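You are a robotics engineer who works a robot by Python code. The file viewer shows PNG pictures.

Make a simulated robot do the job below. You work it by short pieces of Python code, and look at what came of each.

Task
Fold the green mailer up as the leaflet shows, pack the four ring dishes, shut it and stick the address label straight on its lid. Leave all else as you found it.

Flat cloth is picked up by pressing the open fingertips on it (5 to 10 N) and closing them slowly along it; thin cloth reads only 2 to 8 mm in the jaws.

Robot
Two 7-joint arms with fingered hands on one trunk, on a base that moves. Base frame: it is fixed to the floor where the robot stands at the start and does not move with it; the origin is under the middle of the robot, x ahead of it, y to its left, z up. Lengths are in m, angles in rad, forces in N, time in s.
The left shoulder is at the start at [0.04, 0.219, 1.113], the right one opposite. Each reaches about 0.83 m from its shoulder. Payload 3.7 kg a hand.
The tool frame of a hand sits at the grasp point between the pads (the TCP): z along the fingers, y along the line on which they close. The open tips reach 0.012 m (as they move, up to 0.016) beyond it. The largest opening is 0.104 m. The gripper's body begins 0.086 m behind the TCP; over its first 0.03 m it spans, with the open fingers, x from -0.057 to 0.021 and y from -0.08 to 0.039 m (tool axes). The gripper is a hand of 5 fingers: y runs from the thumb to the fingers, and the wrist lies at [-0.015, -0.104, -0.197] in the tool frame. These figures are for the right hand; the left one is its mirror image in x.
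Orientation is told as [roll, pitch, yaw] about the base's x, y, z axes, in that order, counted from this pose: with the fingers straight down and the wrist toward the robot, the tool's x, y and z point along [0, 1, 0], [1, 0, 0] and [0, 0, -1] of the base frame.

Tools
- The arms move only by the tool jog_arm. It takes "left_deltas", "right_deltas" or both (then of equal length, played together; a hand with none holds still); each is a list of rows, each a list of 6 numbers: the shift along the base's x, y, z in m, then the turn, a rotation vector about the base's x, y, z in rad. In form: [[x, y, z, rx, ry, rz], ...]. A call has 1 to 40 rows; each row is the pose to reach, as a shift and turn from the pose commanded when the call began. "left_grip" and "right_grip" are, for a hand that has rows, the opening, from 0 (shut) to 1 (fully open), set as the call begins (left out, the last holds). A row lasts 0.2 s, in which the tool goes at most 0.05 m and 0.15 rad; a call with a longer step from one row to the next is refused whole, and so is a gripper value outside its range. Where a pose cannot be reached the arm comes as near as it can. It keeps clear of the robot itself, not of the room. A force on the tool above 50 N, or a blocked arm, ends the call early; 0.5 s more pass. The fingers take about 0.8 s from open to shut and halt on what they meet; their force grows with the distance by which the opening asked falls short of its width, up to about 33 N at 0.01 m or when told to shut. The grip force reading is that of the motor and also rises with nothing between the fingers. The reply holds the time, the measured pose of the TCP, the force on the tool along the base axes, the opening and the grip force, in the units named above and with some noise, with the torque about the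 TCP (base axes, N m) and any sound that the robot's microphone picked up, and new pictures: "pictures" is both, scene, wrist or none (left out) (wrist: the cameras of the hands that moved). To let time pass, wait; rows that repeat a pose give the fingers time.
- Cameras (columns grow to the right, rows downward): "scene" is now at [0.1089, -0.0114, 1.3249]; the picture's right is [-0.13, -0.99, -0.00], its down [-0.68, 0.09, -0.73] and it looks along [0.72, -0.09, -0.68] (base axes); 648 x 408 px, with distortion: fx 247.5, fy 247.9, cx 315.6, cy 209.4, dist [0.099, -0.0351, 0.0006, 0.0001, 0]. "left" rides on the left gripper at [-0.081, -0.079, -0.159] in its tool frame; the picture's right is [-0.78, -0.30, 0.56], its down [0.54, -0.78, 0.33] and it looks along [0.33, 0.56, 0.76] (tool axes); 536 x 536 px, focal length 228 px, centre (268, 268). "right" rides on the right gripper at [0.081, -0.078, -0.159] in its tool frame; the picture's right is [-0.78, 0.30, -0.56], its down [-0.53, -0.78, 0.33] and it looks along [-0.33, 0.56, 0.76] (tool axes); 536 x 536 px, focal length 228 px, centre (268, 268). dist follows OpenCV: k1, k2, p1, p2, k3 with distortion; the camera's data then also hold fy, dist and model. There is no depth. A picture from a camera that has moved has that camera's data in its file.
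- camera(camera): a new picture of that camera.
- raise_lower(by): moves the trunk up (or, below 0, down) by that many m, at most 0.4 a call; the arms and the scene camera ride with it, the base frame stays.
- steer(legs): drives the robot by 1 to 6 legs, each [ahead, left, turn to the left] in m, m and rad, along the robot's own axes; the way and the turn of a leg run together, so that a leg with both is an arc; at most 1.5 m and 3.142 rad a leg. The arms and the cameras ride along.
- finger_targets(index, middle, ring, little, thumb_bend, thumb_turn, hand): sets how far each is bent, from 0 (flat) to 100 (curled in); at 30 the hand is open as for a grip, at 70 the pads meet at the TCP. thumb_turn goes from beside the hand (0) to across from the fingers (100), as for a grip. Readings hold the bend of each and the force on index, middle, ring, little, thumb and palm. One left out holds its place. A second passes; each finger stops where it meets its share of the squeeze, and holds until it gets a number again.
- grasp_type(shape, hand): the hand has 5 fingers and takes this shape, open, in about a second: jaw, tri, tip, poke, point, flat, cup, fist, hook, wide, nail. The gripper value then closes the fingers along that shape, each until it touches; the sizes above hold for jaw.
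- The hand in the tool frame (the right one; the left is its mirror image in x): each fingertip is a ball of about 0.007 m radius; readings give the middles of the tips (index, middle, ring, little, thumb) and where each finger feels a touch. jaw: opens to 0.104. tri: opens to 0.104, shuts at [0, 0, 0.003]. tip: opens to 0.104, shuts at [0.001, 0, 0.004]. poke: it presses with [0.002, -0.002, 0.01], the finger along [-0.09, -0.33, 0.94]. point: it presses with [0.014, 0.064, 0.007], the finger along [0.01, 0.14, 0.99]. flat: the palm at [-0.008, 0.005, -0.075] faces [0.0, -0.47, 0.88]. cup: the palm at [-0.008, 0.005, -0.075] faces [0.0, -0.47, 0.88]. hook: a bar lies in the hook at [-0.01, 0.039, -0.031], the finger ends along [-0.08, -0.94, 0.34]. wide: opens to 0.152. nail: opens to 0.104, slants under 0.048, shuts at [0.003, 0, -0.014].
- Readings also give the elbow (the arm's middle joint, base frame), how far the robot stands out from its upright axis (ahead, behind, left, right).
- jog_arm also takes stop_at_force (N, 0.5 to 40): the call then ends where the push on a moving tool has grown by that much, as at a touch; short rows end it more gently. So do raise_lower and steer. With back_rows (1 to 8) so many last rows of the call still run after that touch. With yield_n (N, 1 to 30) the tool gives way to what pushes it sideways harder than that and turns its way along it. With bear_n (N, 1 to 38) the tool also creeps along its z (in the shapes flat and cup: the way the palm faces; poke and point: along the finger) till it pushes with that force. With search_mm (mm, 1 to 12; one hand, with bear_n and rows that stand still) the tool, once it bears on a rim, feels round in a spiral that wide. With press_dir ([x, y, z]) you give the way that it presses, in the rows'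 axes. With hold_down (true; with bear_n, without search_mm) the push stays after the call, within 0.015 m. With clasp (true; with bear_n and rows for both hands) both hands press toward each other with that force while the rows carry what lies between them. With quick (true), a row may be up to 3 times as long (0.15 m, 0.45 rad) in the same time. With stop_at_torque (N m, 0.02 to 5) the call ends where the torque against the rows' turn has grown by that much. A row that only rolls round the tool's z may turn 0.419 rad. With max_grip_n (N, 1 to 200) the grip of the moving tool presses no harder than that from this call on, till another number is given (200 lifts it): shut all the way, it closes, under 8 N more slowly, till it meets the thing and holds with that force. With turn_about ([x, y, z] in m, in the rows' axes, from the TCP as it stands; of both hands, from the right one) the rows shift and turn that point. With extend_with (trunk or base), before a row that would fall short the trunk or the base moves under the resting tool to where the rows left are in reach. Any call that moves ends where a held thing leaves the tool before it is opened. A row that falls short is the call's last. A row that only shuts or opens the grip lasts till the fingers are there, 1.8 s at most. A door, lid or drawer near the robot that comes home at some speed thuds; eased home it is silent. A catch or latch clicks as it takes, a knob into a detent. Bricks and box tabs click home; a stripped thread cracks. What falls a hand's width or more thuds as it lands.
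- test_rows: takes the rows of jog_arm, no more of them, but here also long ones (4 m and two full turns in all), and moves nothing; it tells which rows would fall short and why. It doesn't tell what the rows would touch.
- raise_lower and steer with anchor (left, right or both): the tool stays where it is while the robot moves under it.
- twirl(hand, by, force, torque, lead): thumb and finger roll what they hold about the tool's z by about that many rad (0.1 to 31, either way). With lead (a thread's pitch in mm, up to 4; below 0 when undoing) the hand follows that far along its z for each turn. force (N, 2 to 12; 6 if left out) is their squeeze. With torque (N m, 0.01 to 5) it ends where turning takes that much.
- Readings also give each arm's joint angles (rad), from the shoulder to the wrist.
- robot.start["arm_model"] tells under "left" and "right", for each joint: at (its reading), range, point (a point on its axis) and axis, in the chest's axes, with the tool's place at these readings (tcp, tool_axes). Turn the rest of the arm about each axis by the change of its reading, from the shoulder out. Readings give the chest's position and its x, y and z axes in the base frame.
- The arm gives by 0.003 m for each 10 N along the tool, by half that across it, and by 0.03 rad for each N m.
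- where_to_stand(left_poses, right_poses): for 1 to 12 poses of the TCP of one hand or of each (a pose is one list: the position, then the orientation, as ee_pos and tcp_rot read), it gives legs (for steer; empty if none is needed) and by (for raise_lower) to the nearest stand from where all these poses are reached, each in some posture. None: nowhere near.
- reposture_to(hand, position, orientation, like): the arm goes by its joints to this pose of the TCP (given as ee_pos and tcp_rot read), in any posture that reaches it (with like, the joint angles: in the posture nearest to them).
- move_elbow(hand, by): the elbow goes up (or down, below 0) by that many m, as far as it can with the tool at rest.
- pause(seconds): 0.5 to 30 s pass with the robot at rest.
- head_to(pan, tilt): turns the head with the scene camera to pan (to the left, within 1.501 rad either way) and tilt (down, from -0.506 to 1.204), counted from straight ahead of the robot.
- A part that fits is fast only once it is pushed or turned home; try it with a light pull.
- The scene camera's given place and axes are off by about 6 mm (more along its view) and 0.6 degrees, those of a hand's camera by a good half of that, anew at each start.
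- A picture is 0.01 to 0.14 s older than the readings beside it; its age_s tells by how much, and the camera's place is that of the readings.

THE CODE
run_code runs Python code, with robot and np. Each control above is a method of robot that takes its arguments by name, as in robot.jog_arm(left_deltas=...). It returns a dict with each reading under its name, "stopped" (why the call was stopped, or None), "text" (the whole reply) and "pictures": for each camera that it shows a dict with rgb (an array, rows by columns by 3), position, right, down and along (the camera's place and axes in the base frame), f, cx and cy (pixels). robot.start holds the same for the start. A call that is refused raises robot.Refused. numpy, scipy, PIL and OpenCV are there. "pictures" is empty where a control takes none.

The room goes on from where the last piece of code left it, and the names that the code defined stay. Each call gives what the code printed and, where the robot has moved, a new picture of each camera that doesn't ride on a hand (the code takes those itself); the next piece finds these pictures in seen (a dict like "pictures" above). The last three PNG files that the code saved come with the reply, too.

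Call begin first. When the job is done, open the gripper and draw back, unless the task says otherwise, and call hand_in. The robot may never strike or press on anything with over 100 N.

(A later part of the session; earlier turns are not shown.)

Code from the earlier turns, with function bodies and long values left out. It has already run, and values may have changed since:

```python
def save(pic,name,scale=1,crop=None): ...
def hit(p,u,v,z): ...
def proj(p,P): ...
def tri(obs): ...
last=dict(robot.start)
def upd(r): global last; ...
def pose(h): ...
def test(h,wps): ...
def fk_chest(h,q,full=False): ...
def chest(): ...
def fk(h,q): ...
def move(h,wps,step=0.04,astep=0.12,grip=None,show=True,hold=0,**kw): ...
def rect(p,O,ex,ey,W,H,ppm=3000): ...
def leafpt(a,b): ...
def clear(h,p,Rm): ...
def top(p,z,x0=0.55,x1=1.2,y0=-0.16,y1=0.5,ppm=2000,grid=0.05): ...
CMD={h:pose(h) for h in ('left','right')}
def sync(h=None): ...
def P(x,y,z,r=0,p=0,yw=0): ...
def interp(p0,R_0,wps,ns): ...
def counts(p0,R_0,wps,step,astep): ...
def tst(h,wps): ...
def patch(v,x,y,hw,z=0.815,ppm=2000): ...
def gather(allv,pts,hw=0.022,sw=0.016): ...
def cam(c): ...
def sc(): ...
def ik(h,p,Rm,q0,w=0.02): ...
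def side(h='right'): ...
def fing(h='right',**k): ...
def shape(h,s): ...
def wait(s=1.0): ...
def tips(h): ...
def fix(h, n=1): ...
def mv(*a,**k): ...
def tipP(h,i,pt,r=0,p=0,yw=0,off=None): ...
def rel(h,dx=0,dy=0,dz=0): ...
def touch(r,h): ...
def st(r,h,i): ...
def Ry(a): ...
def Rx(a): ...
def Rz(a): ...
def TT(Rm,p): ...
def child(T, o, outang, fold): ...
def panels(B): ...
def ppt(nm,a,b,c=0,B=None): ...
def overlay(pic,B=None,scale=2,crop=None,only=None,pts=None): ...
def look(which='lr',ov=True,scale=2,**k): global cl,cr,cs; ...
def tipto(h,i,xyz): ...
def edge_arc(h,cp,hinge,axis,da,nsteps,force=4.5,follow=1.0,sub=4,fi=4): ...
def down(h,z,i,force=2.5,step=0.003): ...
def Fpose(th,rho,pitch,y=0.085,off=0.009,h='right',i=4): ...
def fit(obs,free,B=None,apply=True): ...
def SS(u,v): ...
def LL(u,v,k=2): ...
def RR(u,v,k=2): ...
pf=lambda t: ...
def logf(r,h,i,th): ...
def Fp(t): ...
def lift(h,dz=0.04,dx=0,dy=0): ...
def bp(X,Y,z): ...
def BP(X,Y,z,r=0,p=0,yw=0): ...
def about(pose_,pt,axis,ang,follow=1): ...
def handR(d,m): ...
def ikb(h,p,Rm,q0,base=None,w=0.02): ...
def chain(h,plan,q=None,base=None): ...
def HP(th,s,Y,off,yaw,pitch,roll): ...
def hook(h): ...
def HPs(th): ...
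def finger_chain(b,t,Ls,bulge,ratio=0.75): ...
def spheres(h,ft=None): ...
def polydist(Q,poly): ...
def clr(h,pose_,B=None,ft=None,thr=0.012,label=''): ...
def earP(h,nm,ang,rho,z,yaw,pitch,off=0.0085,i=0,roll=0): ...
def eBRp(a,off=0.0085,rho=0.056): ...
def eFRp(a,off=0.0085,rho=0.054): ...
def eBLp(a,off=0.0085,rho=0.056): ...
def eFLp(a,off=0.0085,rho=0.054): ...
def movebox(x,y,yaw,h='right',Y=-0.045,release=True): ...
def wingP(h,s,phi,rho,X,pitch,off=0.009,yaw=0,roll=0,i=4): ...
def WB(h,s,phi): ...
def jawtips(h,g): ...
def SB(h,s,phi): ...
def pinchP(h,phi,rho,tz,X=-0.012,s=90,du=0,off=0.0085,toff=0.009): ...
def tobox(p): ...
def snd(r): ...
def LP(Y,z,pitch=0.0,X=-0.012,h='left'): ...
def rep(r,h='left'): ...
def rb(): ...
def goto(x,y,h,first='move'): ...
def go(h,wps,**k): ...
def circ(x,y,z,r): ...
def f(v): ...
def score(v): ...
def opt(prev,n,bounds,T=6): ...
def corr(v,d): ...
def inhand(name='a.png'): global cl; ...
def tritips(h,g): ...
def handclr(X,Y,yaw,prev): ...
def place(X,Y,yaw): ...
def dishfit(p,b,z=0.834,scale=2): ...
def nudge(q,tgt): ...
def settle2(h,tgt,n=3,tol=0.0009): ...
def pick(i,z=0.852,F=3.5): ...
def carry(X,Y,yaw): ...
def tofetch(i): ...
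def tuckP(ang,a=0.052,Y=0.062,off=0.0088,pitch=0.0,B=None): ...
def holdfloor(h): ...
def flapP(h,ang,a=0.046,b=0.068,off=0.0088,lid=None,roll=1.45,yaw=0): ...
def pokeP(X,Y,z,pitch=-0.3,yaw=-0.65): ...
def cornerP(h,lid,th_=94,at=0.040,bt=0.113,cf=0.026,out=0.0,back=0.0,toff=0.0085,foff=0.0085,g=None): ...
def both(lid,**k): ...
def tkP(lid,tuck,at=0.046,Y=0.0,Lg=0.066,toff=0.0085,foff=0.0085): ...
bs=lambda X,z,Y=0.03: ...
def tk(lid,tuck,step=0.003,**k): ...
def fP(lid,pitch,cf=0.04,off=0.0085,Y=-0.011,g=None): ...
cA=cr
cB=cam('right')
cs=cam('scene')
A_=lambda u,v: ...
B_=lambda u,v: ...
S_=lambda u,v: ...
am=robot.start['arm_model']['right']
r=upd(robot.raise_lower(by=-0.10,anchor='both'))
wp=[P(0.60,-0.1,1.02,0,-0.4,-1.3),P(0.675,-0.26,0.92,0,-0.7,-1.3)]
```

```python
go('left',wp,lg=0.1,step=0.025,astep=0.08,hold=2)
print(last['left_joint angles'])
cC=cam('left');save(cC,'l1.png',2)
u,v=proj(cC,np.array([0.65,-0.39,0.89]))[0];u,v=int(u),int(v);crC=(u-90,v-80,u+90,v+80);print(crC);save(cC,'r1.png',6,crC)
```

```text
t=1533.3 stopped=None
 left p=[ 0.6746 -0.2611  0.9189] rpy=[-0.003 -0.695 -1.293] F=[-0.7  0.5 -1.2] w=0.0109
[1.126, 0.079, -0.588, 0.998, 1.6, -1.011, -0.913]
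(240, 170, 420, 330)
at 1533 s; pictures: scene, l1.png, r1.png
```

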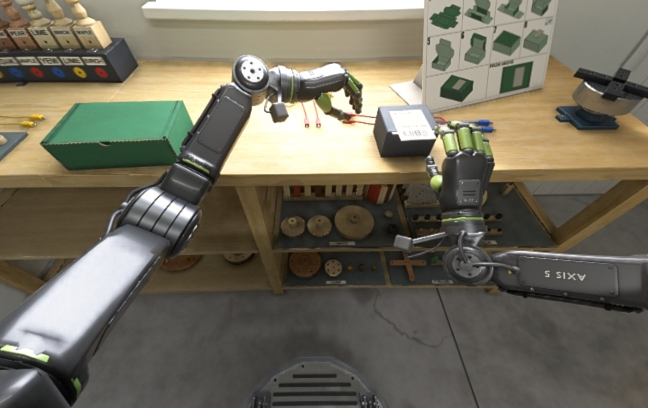

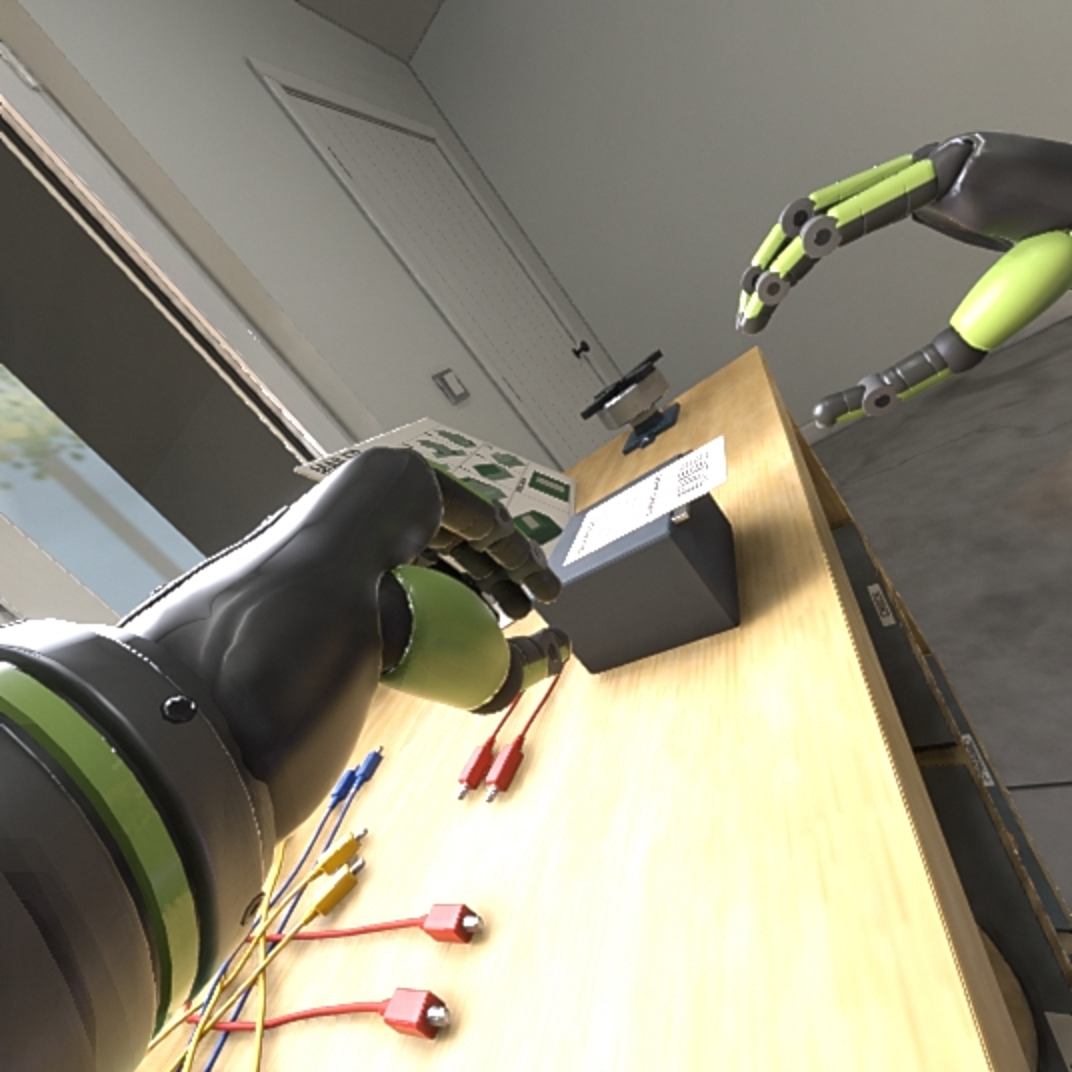

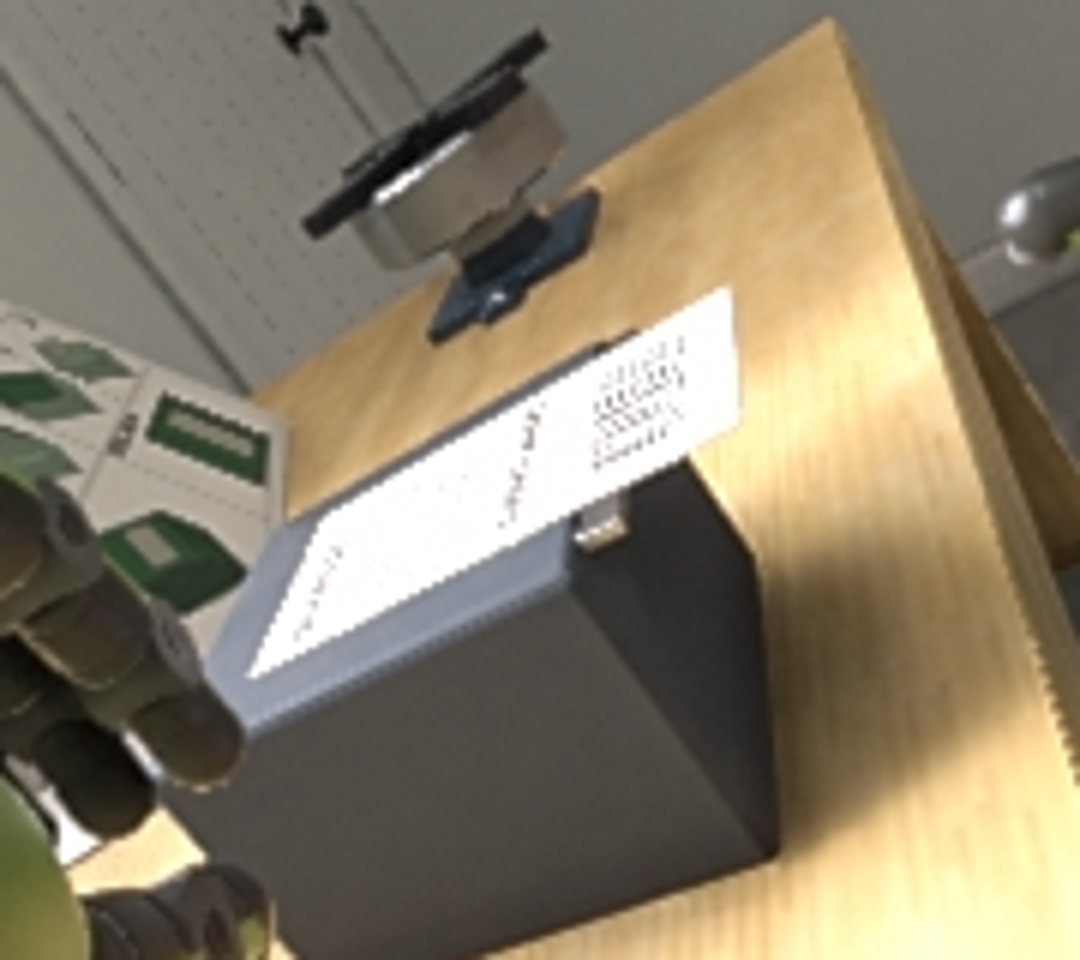

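```python
C_=lambda u,v:(cC,crC[0]+u/6-0.5,crC[1]+v/6-0.5)
Lc=[]
for nm,a,c in (('NL',(421,438),(741,425)),('NR',(875,618),(731,285)),('FR',(833,322),(325,513)),('FL',(535,178),(247,680)),('bar',(378,343),(626,532))):
    X,e=tri([A_(*a),C_(*c)]);print(nm,np.round(X,4),e);Lc.append(X)
Lc=np.array(Lc[:4]);print('centre',Lc.mean(0),'len',np.linalg.norm(Lc[3]-Lc[0]),np.linalg.norm(Lc[2]-Lc[1]),'wid',np.linalg.norm(Lc[1]-Lc[0]),np.linalg.norm(Lc[2]-Lc[3]))
d=(Lc[3]-Lc[0]+Lc[2]-Lc[1]);e=(Lc[0]-Lc[1]+Lc[3]-Lc[2]);print('yaw',np.arctan2(d[1],d[0]),np.arctan2(-e[0],e[1]))
print(np.round(tips('right'),4))
print('th img',proj(cC,tips('right')[4])*2+1,proj(cC,tips('right')[0])*2+1)
for g in (0,0.2,0.35):
    nm,C,r=spheres('right',jawtips('right',g))
    print(g,[(n,np.round(c[1:],3).tolist(),round(rr,3)) for n,c,rr in zip(nm,C,r) if n.startswith('th')][::2])
```

```text
NL [ 0.6048 -0.3609  0.8952] [0.0007, 0.0007]
NR [ 0.6072 -0.4378  0.8955] [0.0012, 0.0012]
FR [ 0.7191 -0.432   0.8973] [0.001, 0.001]
FL [ 0.7193 -0.3565  0.8958] [0.001, 0.001]
bar [ 0.6287 -0.3484  0.8926] [0.0016, 0.0016]
centre [ 0.6626 -0.3968  0.8959] len 0.11461962282605764 0.11205447944259947 wid 0.0769457568746404 0.07555711821622749
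yaw 0.045098096685294436 0.013801409888890072
[[ 0.5576 -0.4036  0.9515]
 [ 0.5578 -0.4201  0.9526]
 [ 0.554  -0.4368  0.9527]
 [ 0.5419 -0.4527  0.9566]
 [ 0.5491 -0.4092  0.8872]]
th img [[829.8252 407.0454]] [[756.3664 317.3839]]
0 [('th1', [-0.028, -0.1], np.float64(0.016)), ('th1', [-0.028, -0.077], np.float64(0.014)), ('th1', [-0.029, -0.053], np.float64(0.012)), ('th2', [-0.027, -0.045], np.float64(0.009)), ('th2', [-0.024, -0.028], np.float64(0.009)), ('th3', [-0.022, -0.02], np.float64(0.008)), ('th3', [-0.013, -0.005], np.float64(0.008))]
0.2 [('th1', [-0.028, -0.1], np.float64(0.016)), ('th1', [-0.032, -0.077], np.float64(0.014)), ('th1', [-0.036, -0.054], np.float64(0.012)), ('th2', [-0.035, -0.045], np.float64(0.009)), ('th2', [-0.033, -0.029], np.float64(0.009)), ('th3', [-0.032, -0.02], np.float64(0.008)), ('th3', [-0.023, -0.005], np.float64(0.008))]
0.35 [('th1', [-0.028, -0.1], np.float64(0.016)), ('th1', [-0.034, -0.077], np.float64(0.014)), ('th1', [-0.04, -0.055], np.float64(0.012)), ('th2', [-0.04, -0.046], np.float64(0.009)), ('th2', [-0.039, -0.029], np.float64(0.009)), ('th3', [-0.039, -0.021], np.float64(0.008)), ('th3', [-0.03, -0.005], np.float64(0.008))]
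at 1533 s; pictures: none, as the robot has not moved
```

```python
shape('right','tri');wait(1.5)
yawL=0.035
r=mv(right=P(0.57,-0.400,0.896,0,-np.pi/2+0.03,yawL),rg=0.0,step=0.01,astep=0.05,hold=8,max_grip_n=8)
print(np.round(last['right_fingertips'],4),last['right_finger forces'])
r=mv(right=CMD['right'],rg=0.3,hold=6)
print(np.round(last['right_fingertips'],4));print(np.round(tips('right'),4));print(last['right_joint angles'])
cC=cam('left');save(cC,'l1.png',5,(260,110,480,300));look('r',False)
```

```text
right tri [[0.0091, 0.0578, 0.0031], [-0.0096, 0.059, 0.0037], [-0.0258, -0.0078, -0.0502], [-0.0369, -0.009, -0.0575], [0.0002, -0.06, 0.0012]] [32.0, 30.0, 92.0, 93.0, 34.0, 98.0]
t=1538.7 stopped=None
 right p=[ 0.5704 -0.4011  0.896 ] rpy=[-0.093 -1.539  0.129] F=[0.2 0.2 0. ] w=0.0269
[[ 0.0081  0.0187  0.0044]
 [-0.0095  0.0178  0.0038]
 [-0.025  -0.0075 -0.0543]
 [-0.0371 -0.0085 -0.0618]
 [ 0.001  -0.0236  0.0028]] [0.0, 0.1, 0.0, 0.0, 0.0, 0.1]
t=1540.8 stopped=None
 right p=[ 0.5704 -0.4011  0.896 ] rpy=[-0.092 -1.539  0.129] F=[-0.1 -0.3 -0.2] w=0.0287
[[ 0.009   0.0232  0.0044]
 [-0.0094  0.0228  0.0041]
 [-0.025  -0.0075 -0.0543]
 [-0.0371 -0.0085 -0.0618]
 [ 0.001  -0.0236  0.0028]]
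[[ 0.5752 -0.3918  0.919 ]
 [ 0.5756 -0.4102  0.9187]
 [ 0.5169 -0.4281  0.8903]
 [ 0.5098 -0.4405  0.8896]
 [ 0.5724 -0.4001  0.8723]]
[1.147, 0.998, -1.894, 1.979, -1.286, -1.531, 2.227]
at 1541 s; pictures: scene, l1.png, r1.png
```

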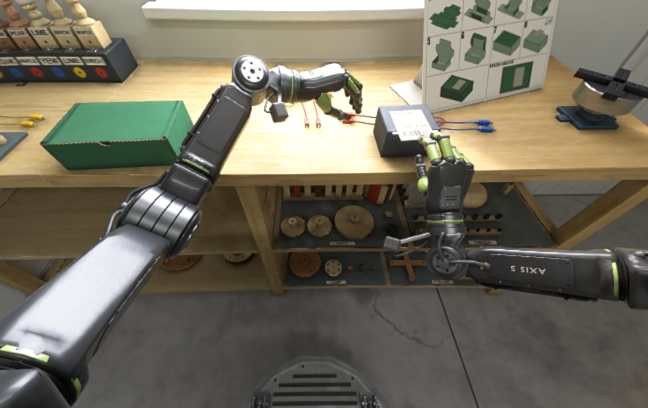

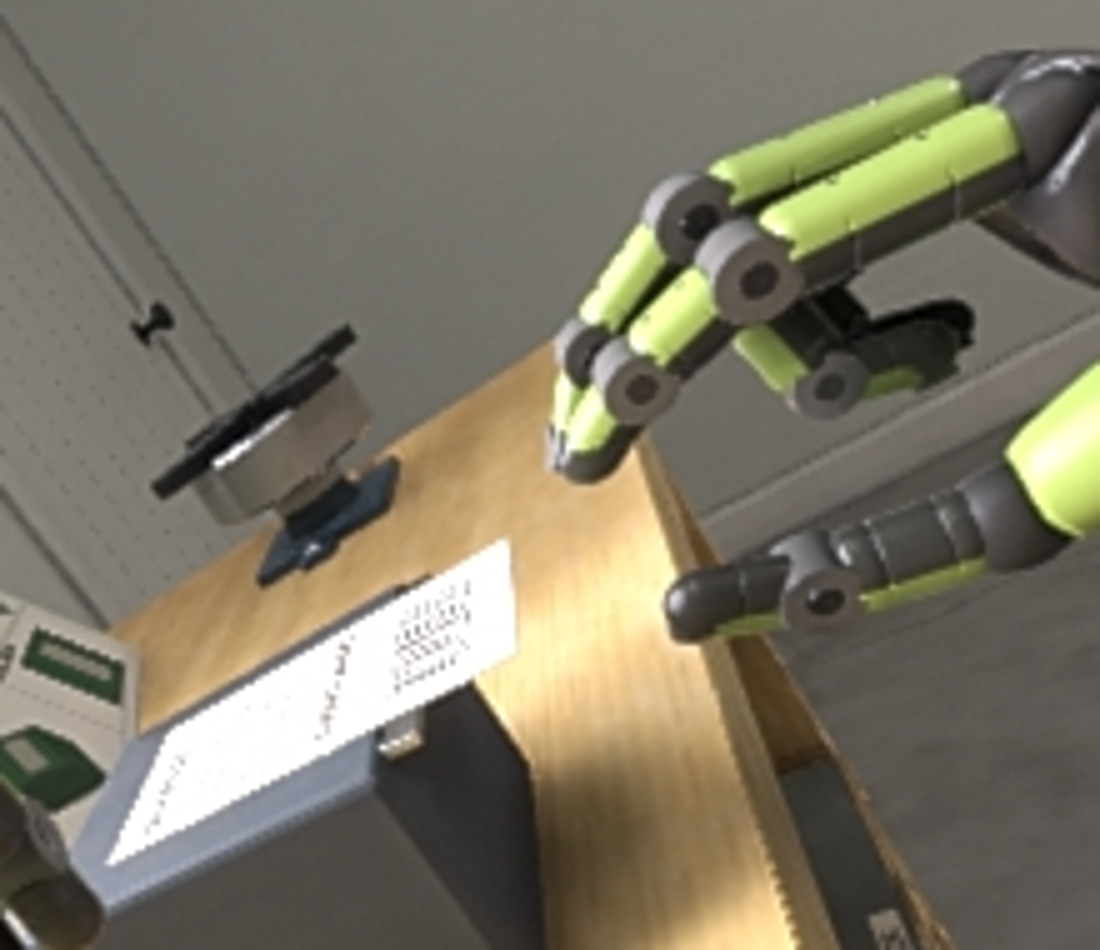

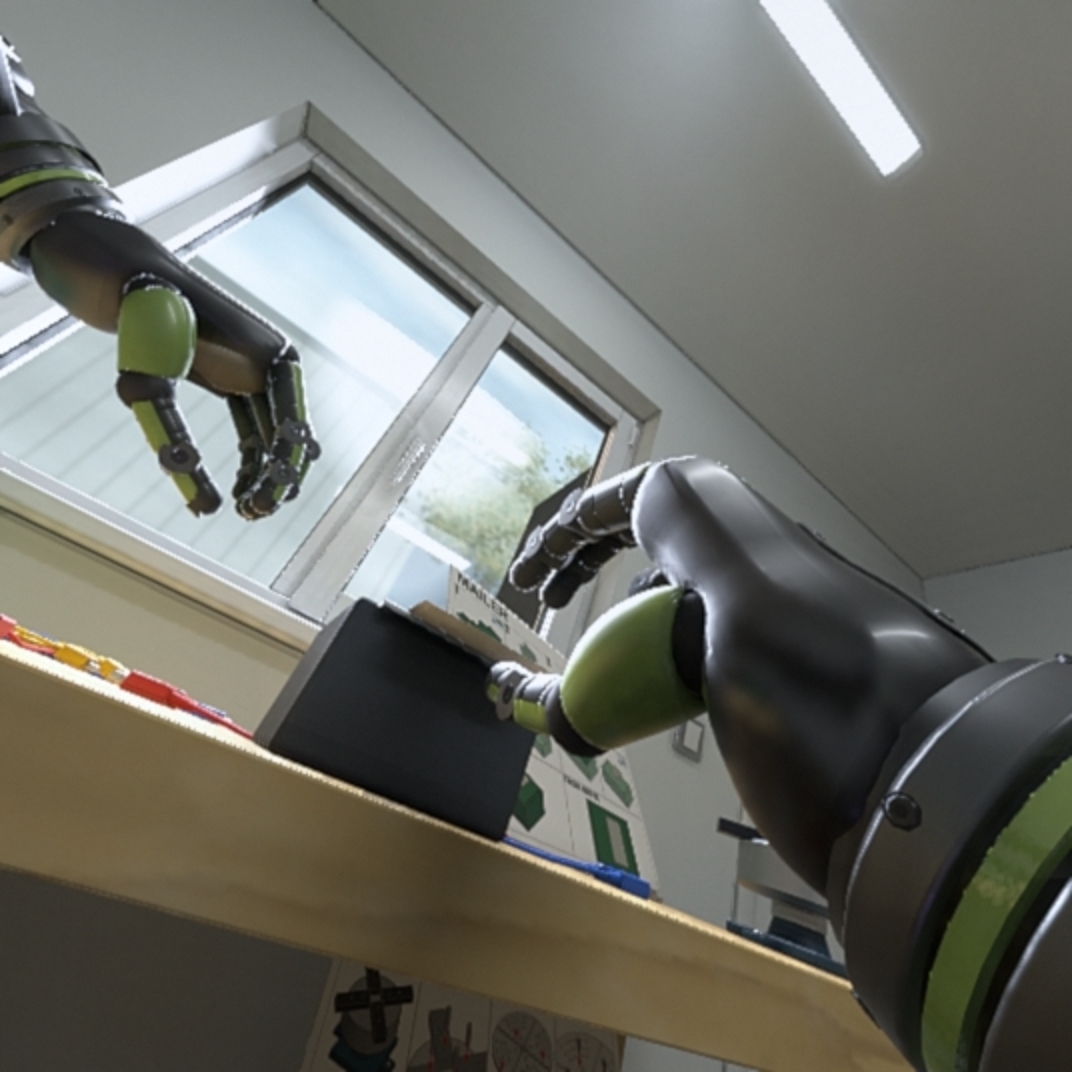

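```python
G0=P(0.6140,-0.3985,0.8958,0,-np.pi/2,yawL)
r=mv(right=G0,step=0.005,astep=0.03,hold=2,stop_at_force=3)
print(settle2('right',G0));print(np.round(tips('right'),4),last['right_finger forces'])
cC=cam('left');save(cC,'l1.png',6,(270,140,450,300));look('r',False)
```

```text
t=1543.2 stopped=None
 right p=[ 0.6147 -0.4     0.8943] rpy=[ 0.61  -1.571 -0.572] F=[0.4 0.2 0.1] w=0.0287
[ 0.0002  0.0001 -0.0006]
[[ 0.6179 -0.3895  0.9196]
 [ 0.6183 -0.4079  0.9192]
 [ 0.5604 -0.4255  0.889 ]
 [ 0.5534 -0.4379  0.888 ]
 [ 0.6165 -0.3975  0.8728]] [0.1, 0.0, 0.0, 0.0, 0.0, 0.0]
at 1545 s; pictures: scene, l1.png, r1.png
```

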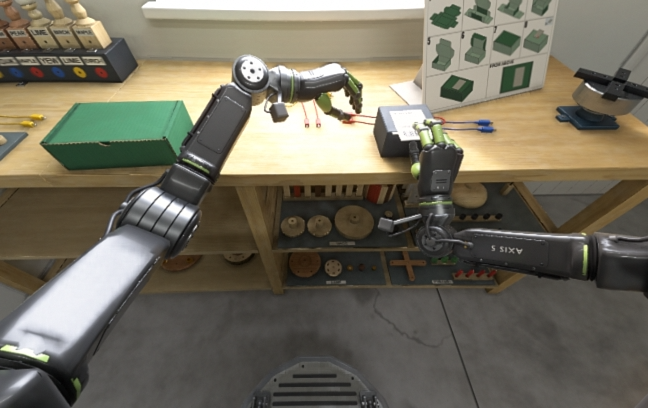

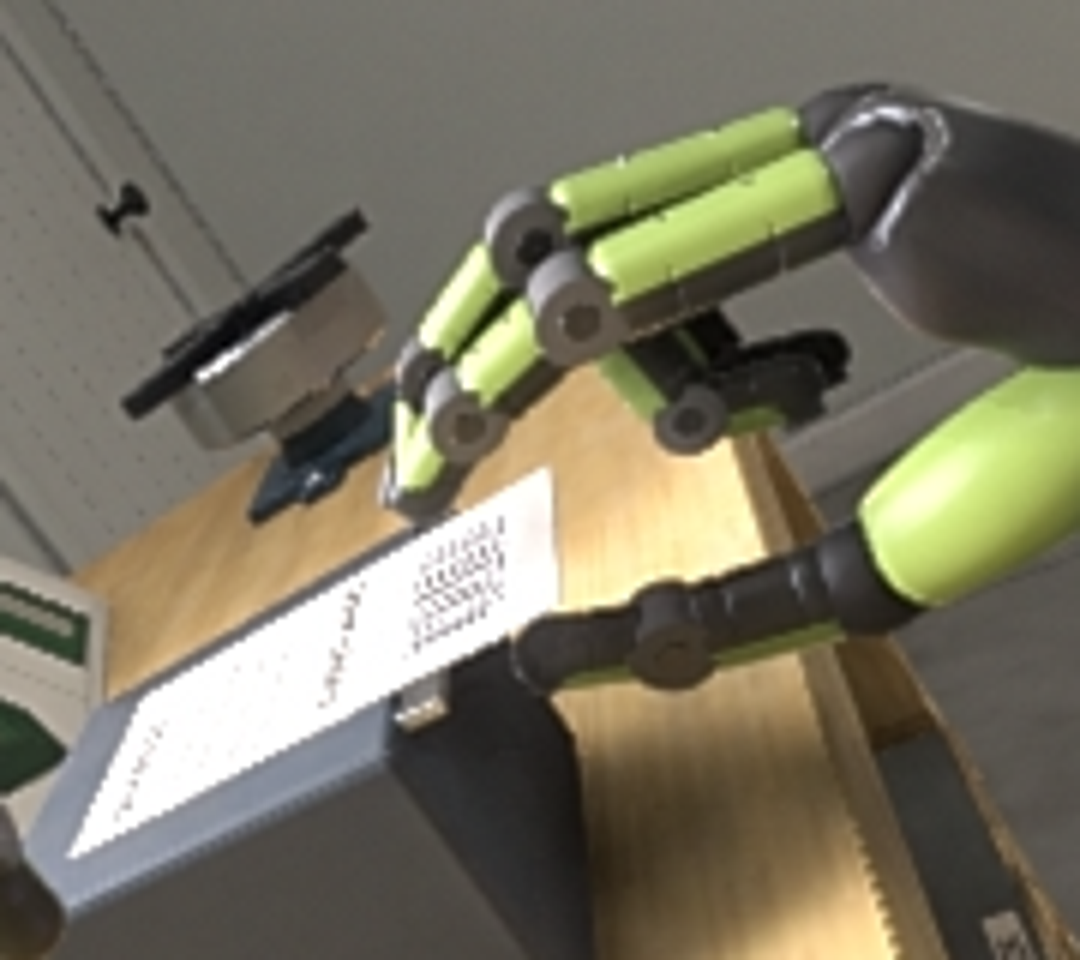

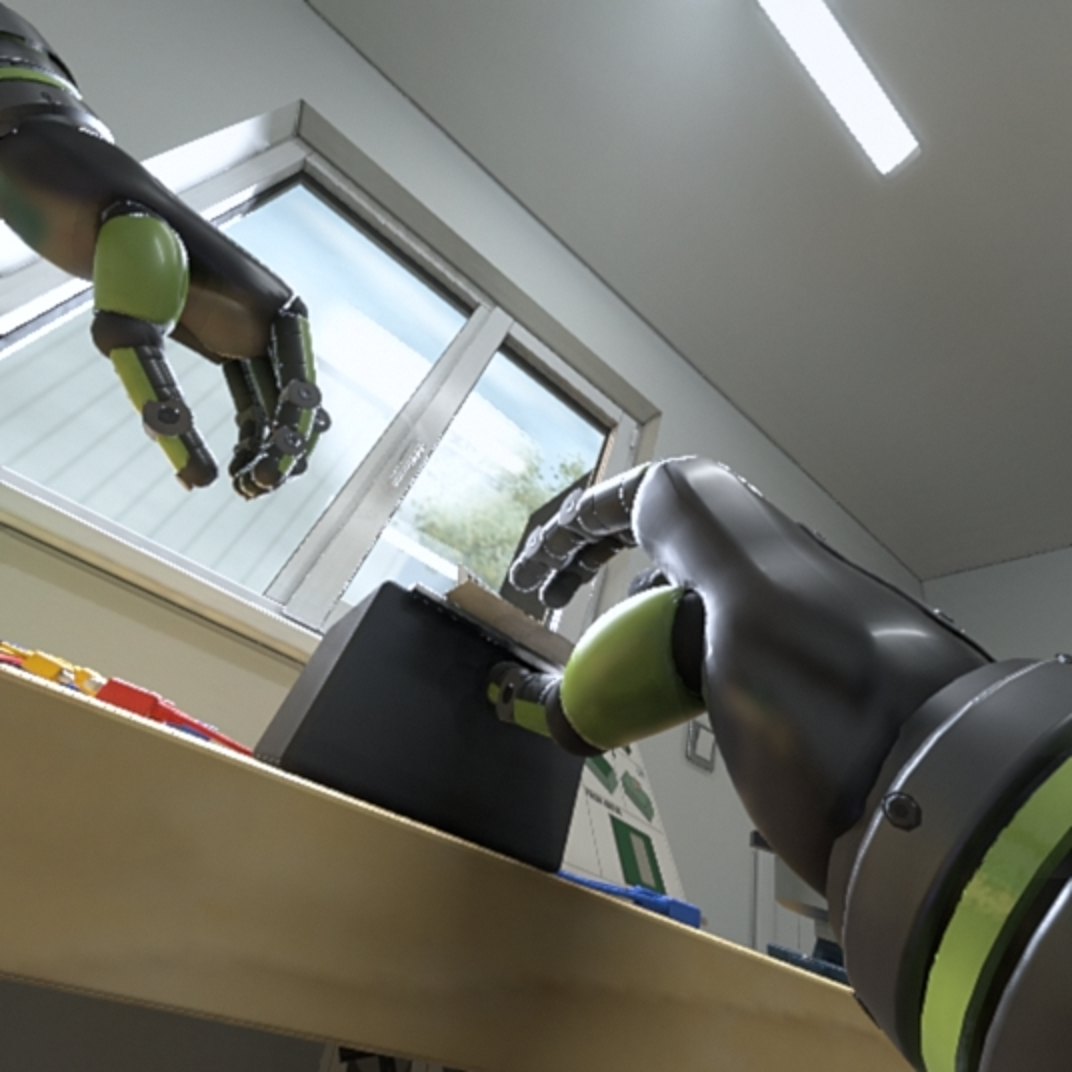

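```python
for g in (0.14,0.06):
    r=mv(right=CMD['right'],rg=g,hold=5,max_grip_n=10);print(np.round(tips('right')[[0,1,4]],4).tolist(),last['right_finger forces'])
r=mv(right=CMD['right'],rg=0.0,hold=8);wait(1.0);print(np.round(tips('right')[[0,1,4]],4).tolist(),last['right_finger forces'],last['right_mean force']);snd(r)
print(np.round(last['right_fingertips'],4))
cC=cam('left');save(cC,'l1.png',6,(270,140,450,300));look('r',False)
```

```text
t=1546.9 stopped=None
 right p=[ 0.6138 -0.3986  0.8963] rpy=[ 0.382 -1.568 -0.347] F=[-0.5 -1.   0.6] w=0.0140
[[0.6172, -0.3908, 0.9101], [0.6173, -0.4076, 0.9102], [0.6171, -0.399, 0.881]] [0.0, 0.1, 0.0, 0.0, 0.1, 0.0]
t=1549.1 stopped=None
 right p=[ 0.6138 -0.3986  0.8963] rpy=[ 0.355 -1.568 -0.319] F=[ 0.5 -0.8 -0.3] w=0.0074
[[0.6178, -0.3899, 0.9061], [0.6181, -0.407, 0.9077], [0.6164, -0.3978, 0.8857]] [0.1, 0.0, 0.1, 0.0, 0.1, 0.0]
t=1551.3 stopped=None
 right p=[ 0.6138 -0.3986  0.8963] rpy=[ 0.329 -1.572 -0.296] F=[ 0.2 -0.9  0.4] w=0.0000
[[0.6172, -0.3898, 0.9019], [0.617, -0.4077, 0.9018], [0.6164, -0.398, 0.8902]] [3.7, 4.0, 0.0, 0.0, 7.6, 0.0] [-0.12, -0.21, 0.18]
[[ 0.0087  0.0056  0.0037]
 [-0.0092  0.0055  0.0029]
 [-0.0249 -0.0051 -0.065 ]
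 [-0.0371 -0.0055 -0.0711]
 [ 0.0005 -0.0061  0.0026]]
at 1552 s; pictures: scene, l1.png, r1.png
```

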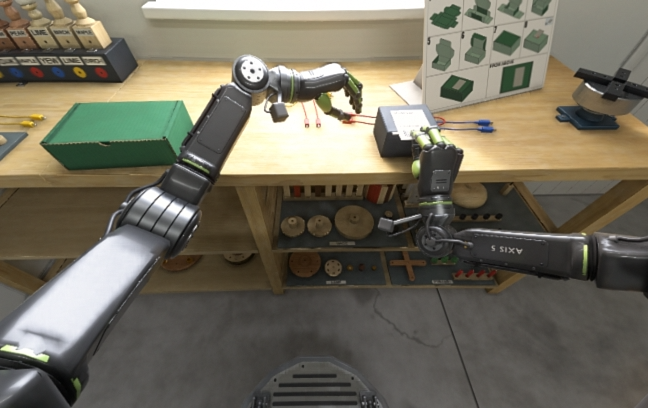

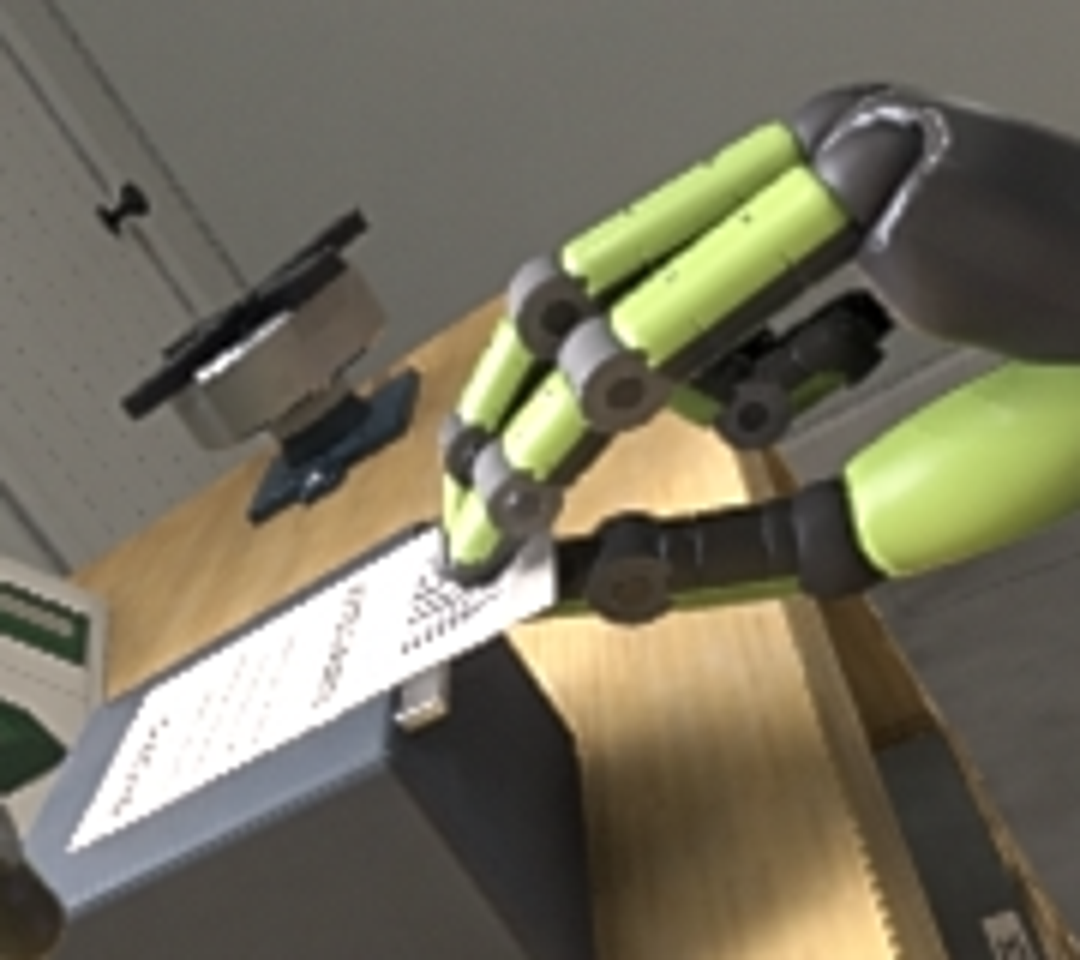

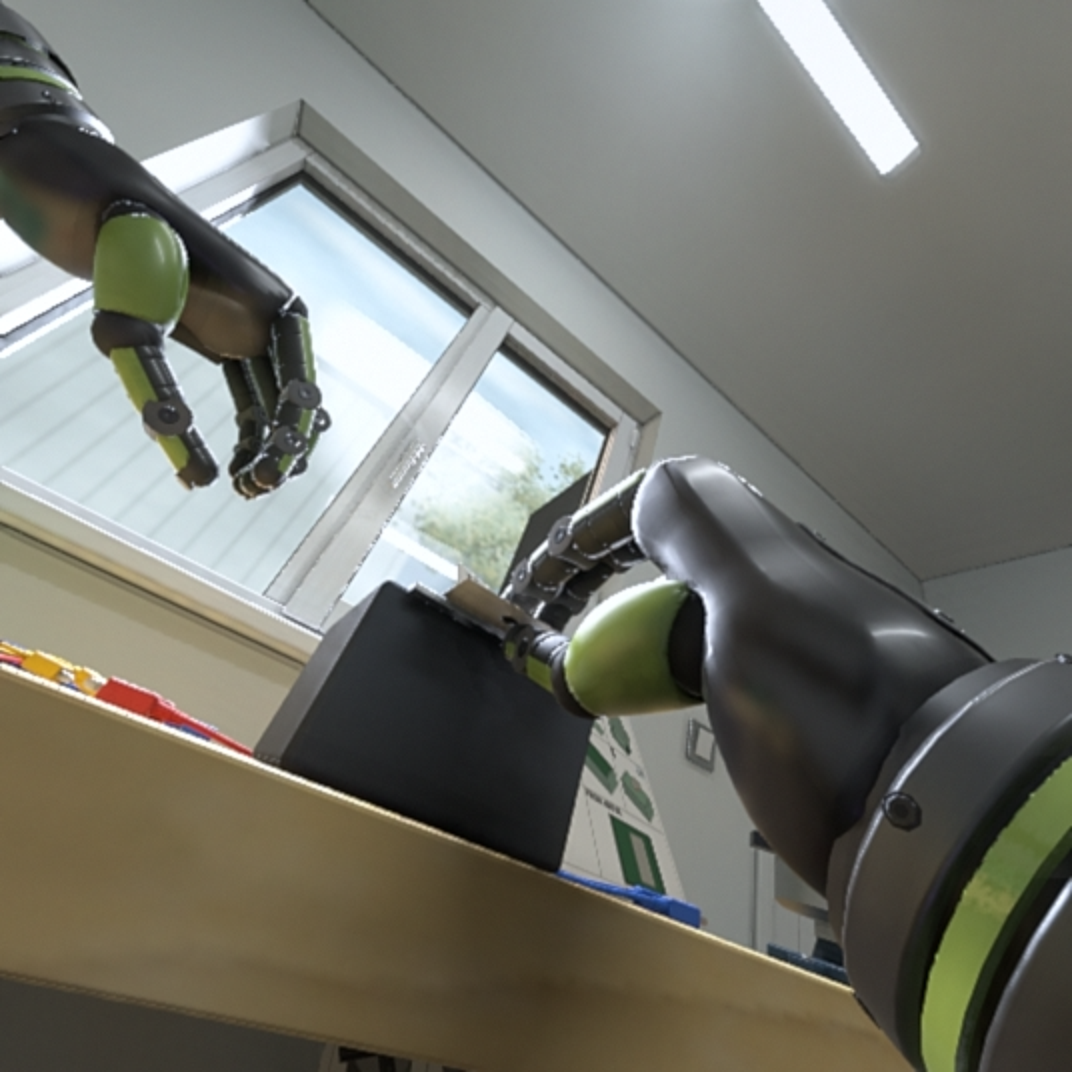

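```python
r=mv(right=(G0[0]+np.array([0.0,0,0.010]),G0[1]),step=0.002,hold=4,stop_at_force=4);snd(r);print(last['right_finger forces'],r.get('right_mean force'))
cC=cam('left');save(cC,'l1.png',6,(270,140,450,300));look('r',False)
```

```text
t=1554.3 stopped=None
 right p=[ 0.6148 -0.397   0.9049] rpy=[ 0.377 -1.57  -0.341] F=[-0.4 -0.4 -1.2] w=0.0000
[3.7, 3.9, 0.0, 0.0, 7.6, 0.0] [-0.07, -0.37, 0.1]
at 1554 s; pictures: scene, l1.png, r1.png
```

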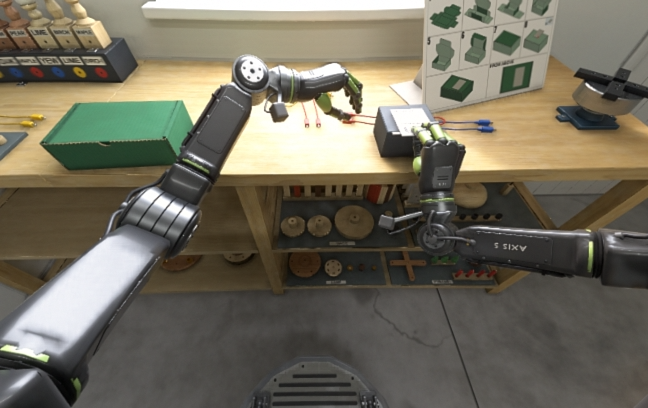

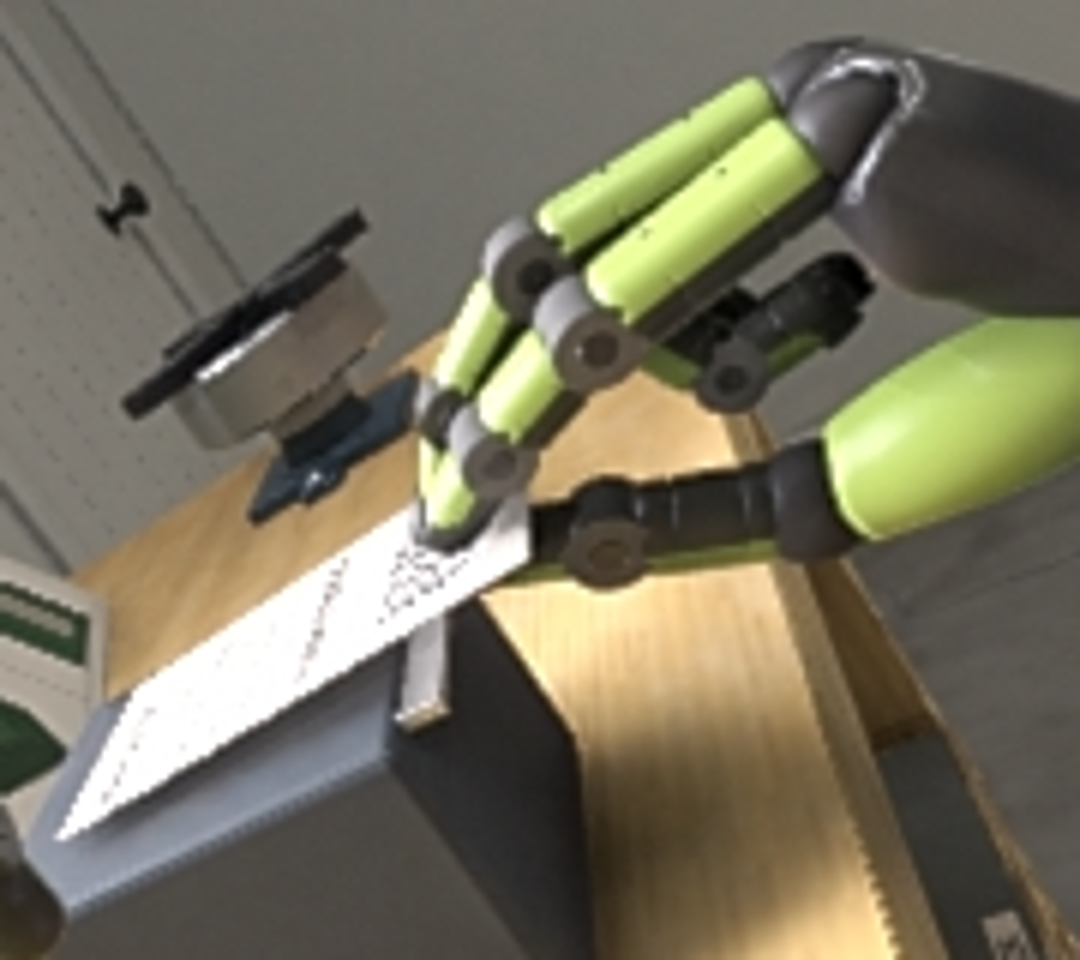

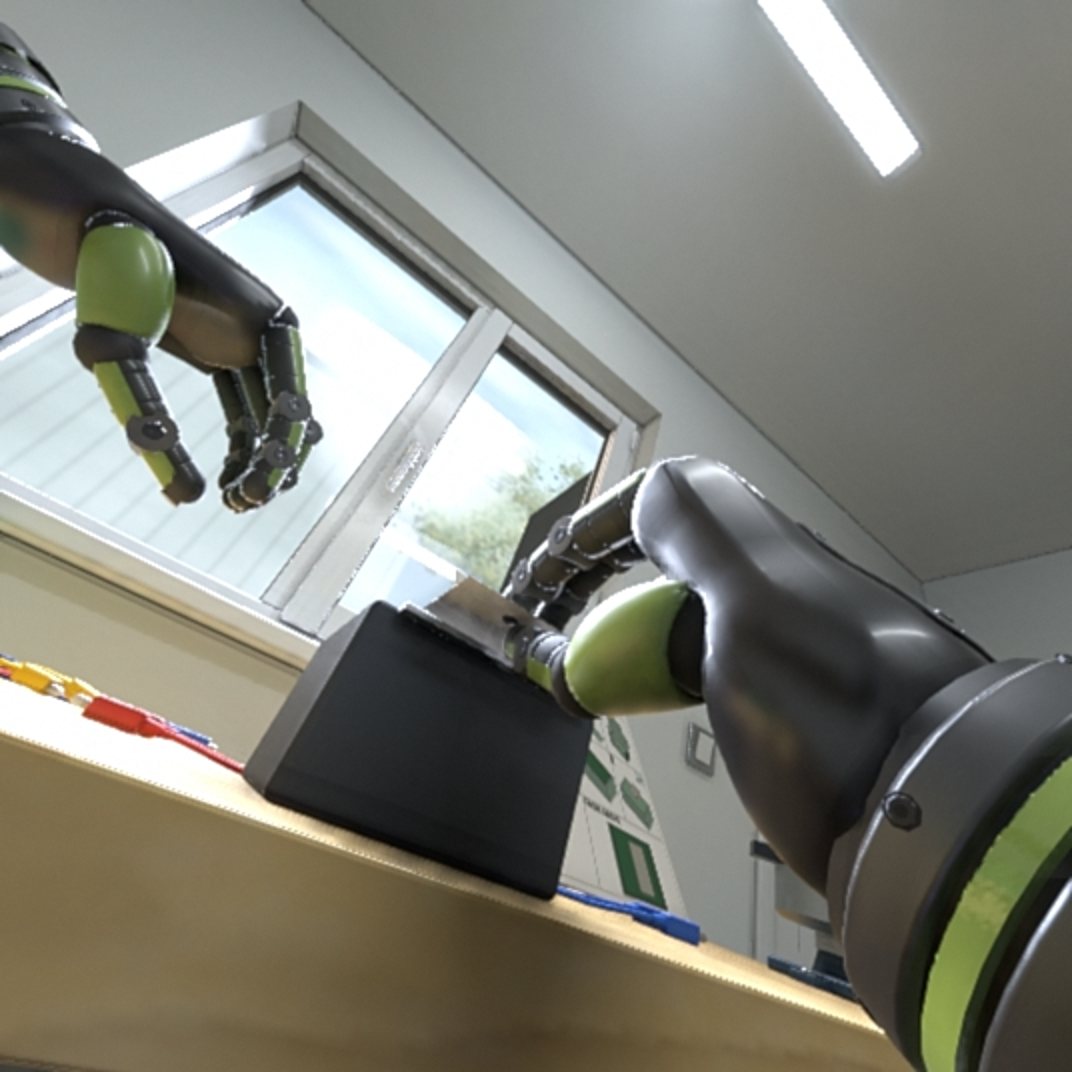

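```python
r=mv(right=(G0[0]+np.array([0.0,0,0.022]),G0[1]),step=0.002,hold=2,stop_at_force=4);snd(r)
r=mv(right=(G0[0]+np.array([-0.01,0,0.055]),G0[1]),step=0.004,hold=4,stop_at_force=4);snd(r);print(last['right_finger forces'],r.get('right_mean force'))
cC=cam('left');crC=(240,100,420,280);save(cC,'l1.png',6,crC);cr=cam('right');save(cr,'r1.png',6,(160,230,340,400));cs=cam('scene');save(cs,'s1.png',10,(365,65,475,165))
```

```text
t=1556.1 stopped=None
 right p=[ 0.6144 -0.3975  0.9177] rpy=[ 0.39  -1.569 -0.355] F=[ 0.4  0.2 -0.7] w=0.0000
t=1558.9 stopped=None
 right p=[ 0.6037 -0.3975  0.9514] rpy=[ 0.362 -1.57  -0.325] F=[-0.3  0.7 -0.4] w=0.0000
[3.9, 3.8, 0.0, 0.1, 7.8, 0.0] [-0.02, 0.01, -0.32]
at 1559 s; pictures: scene, l1.png, r1.png, s1.png
```

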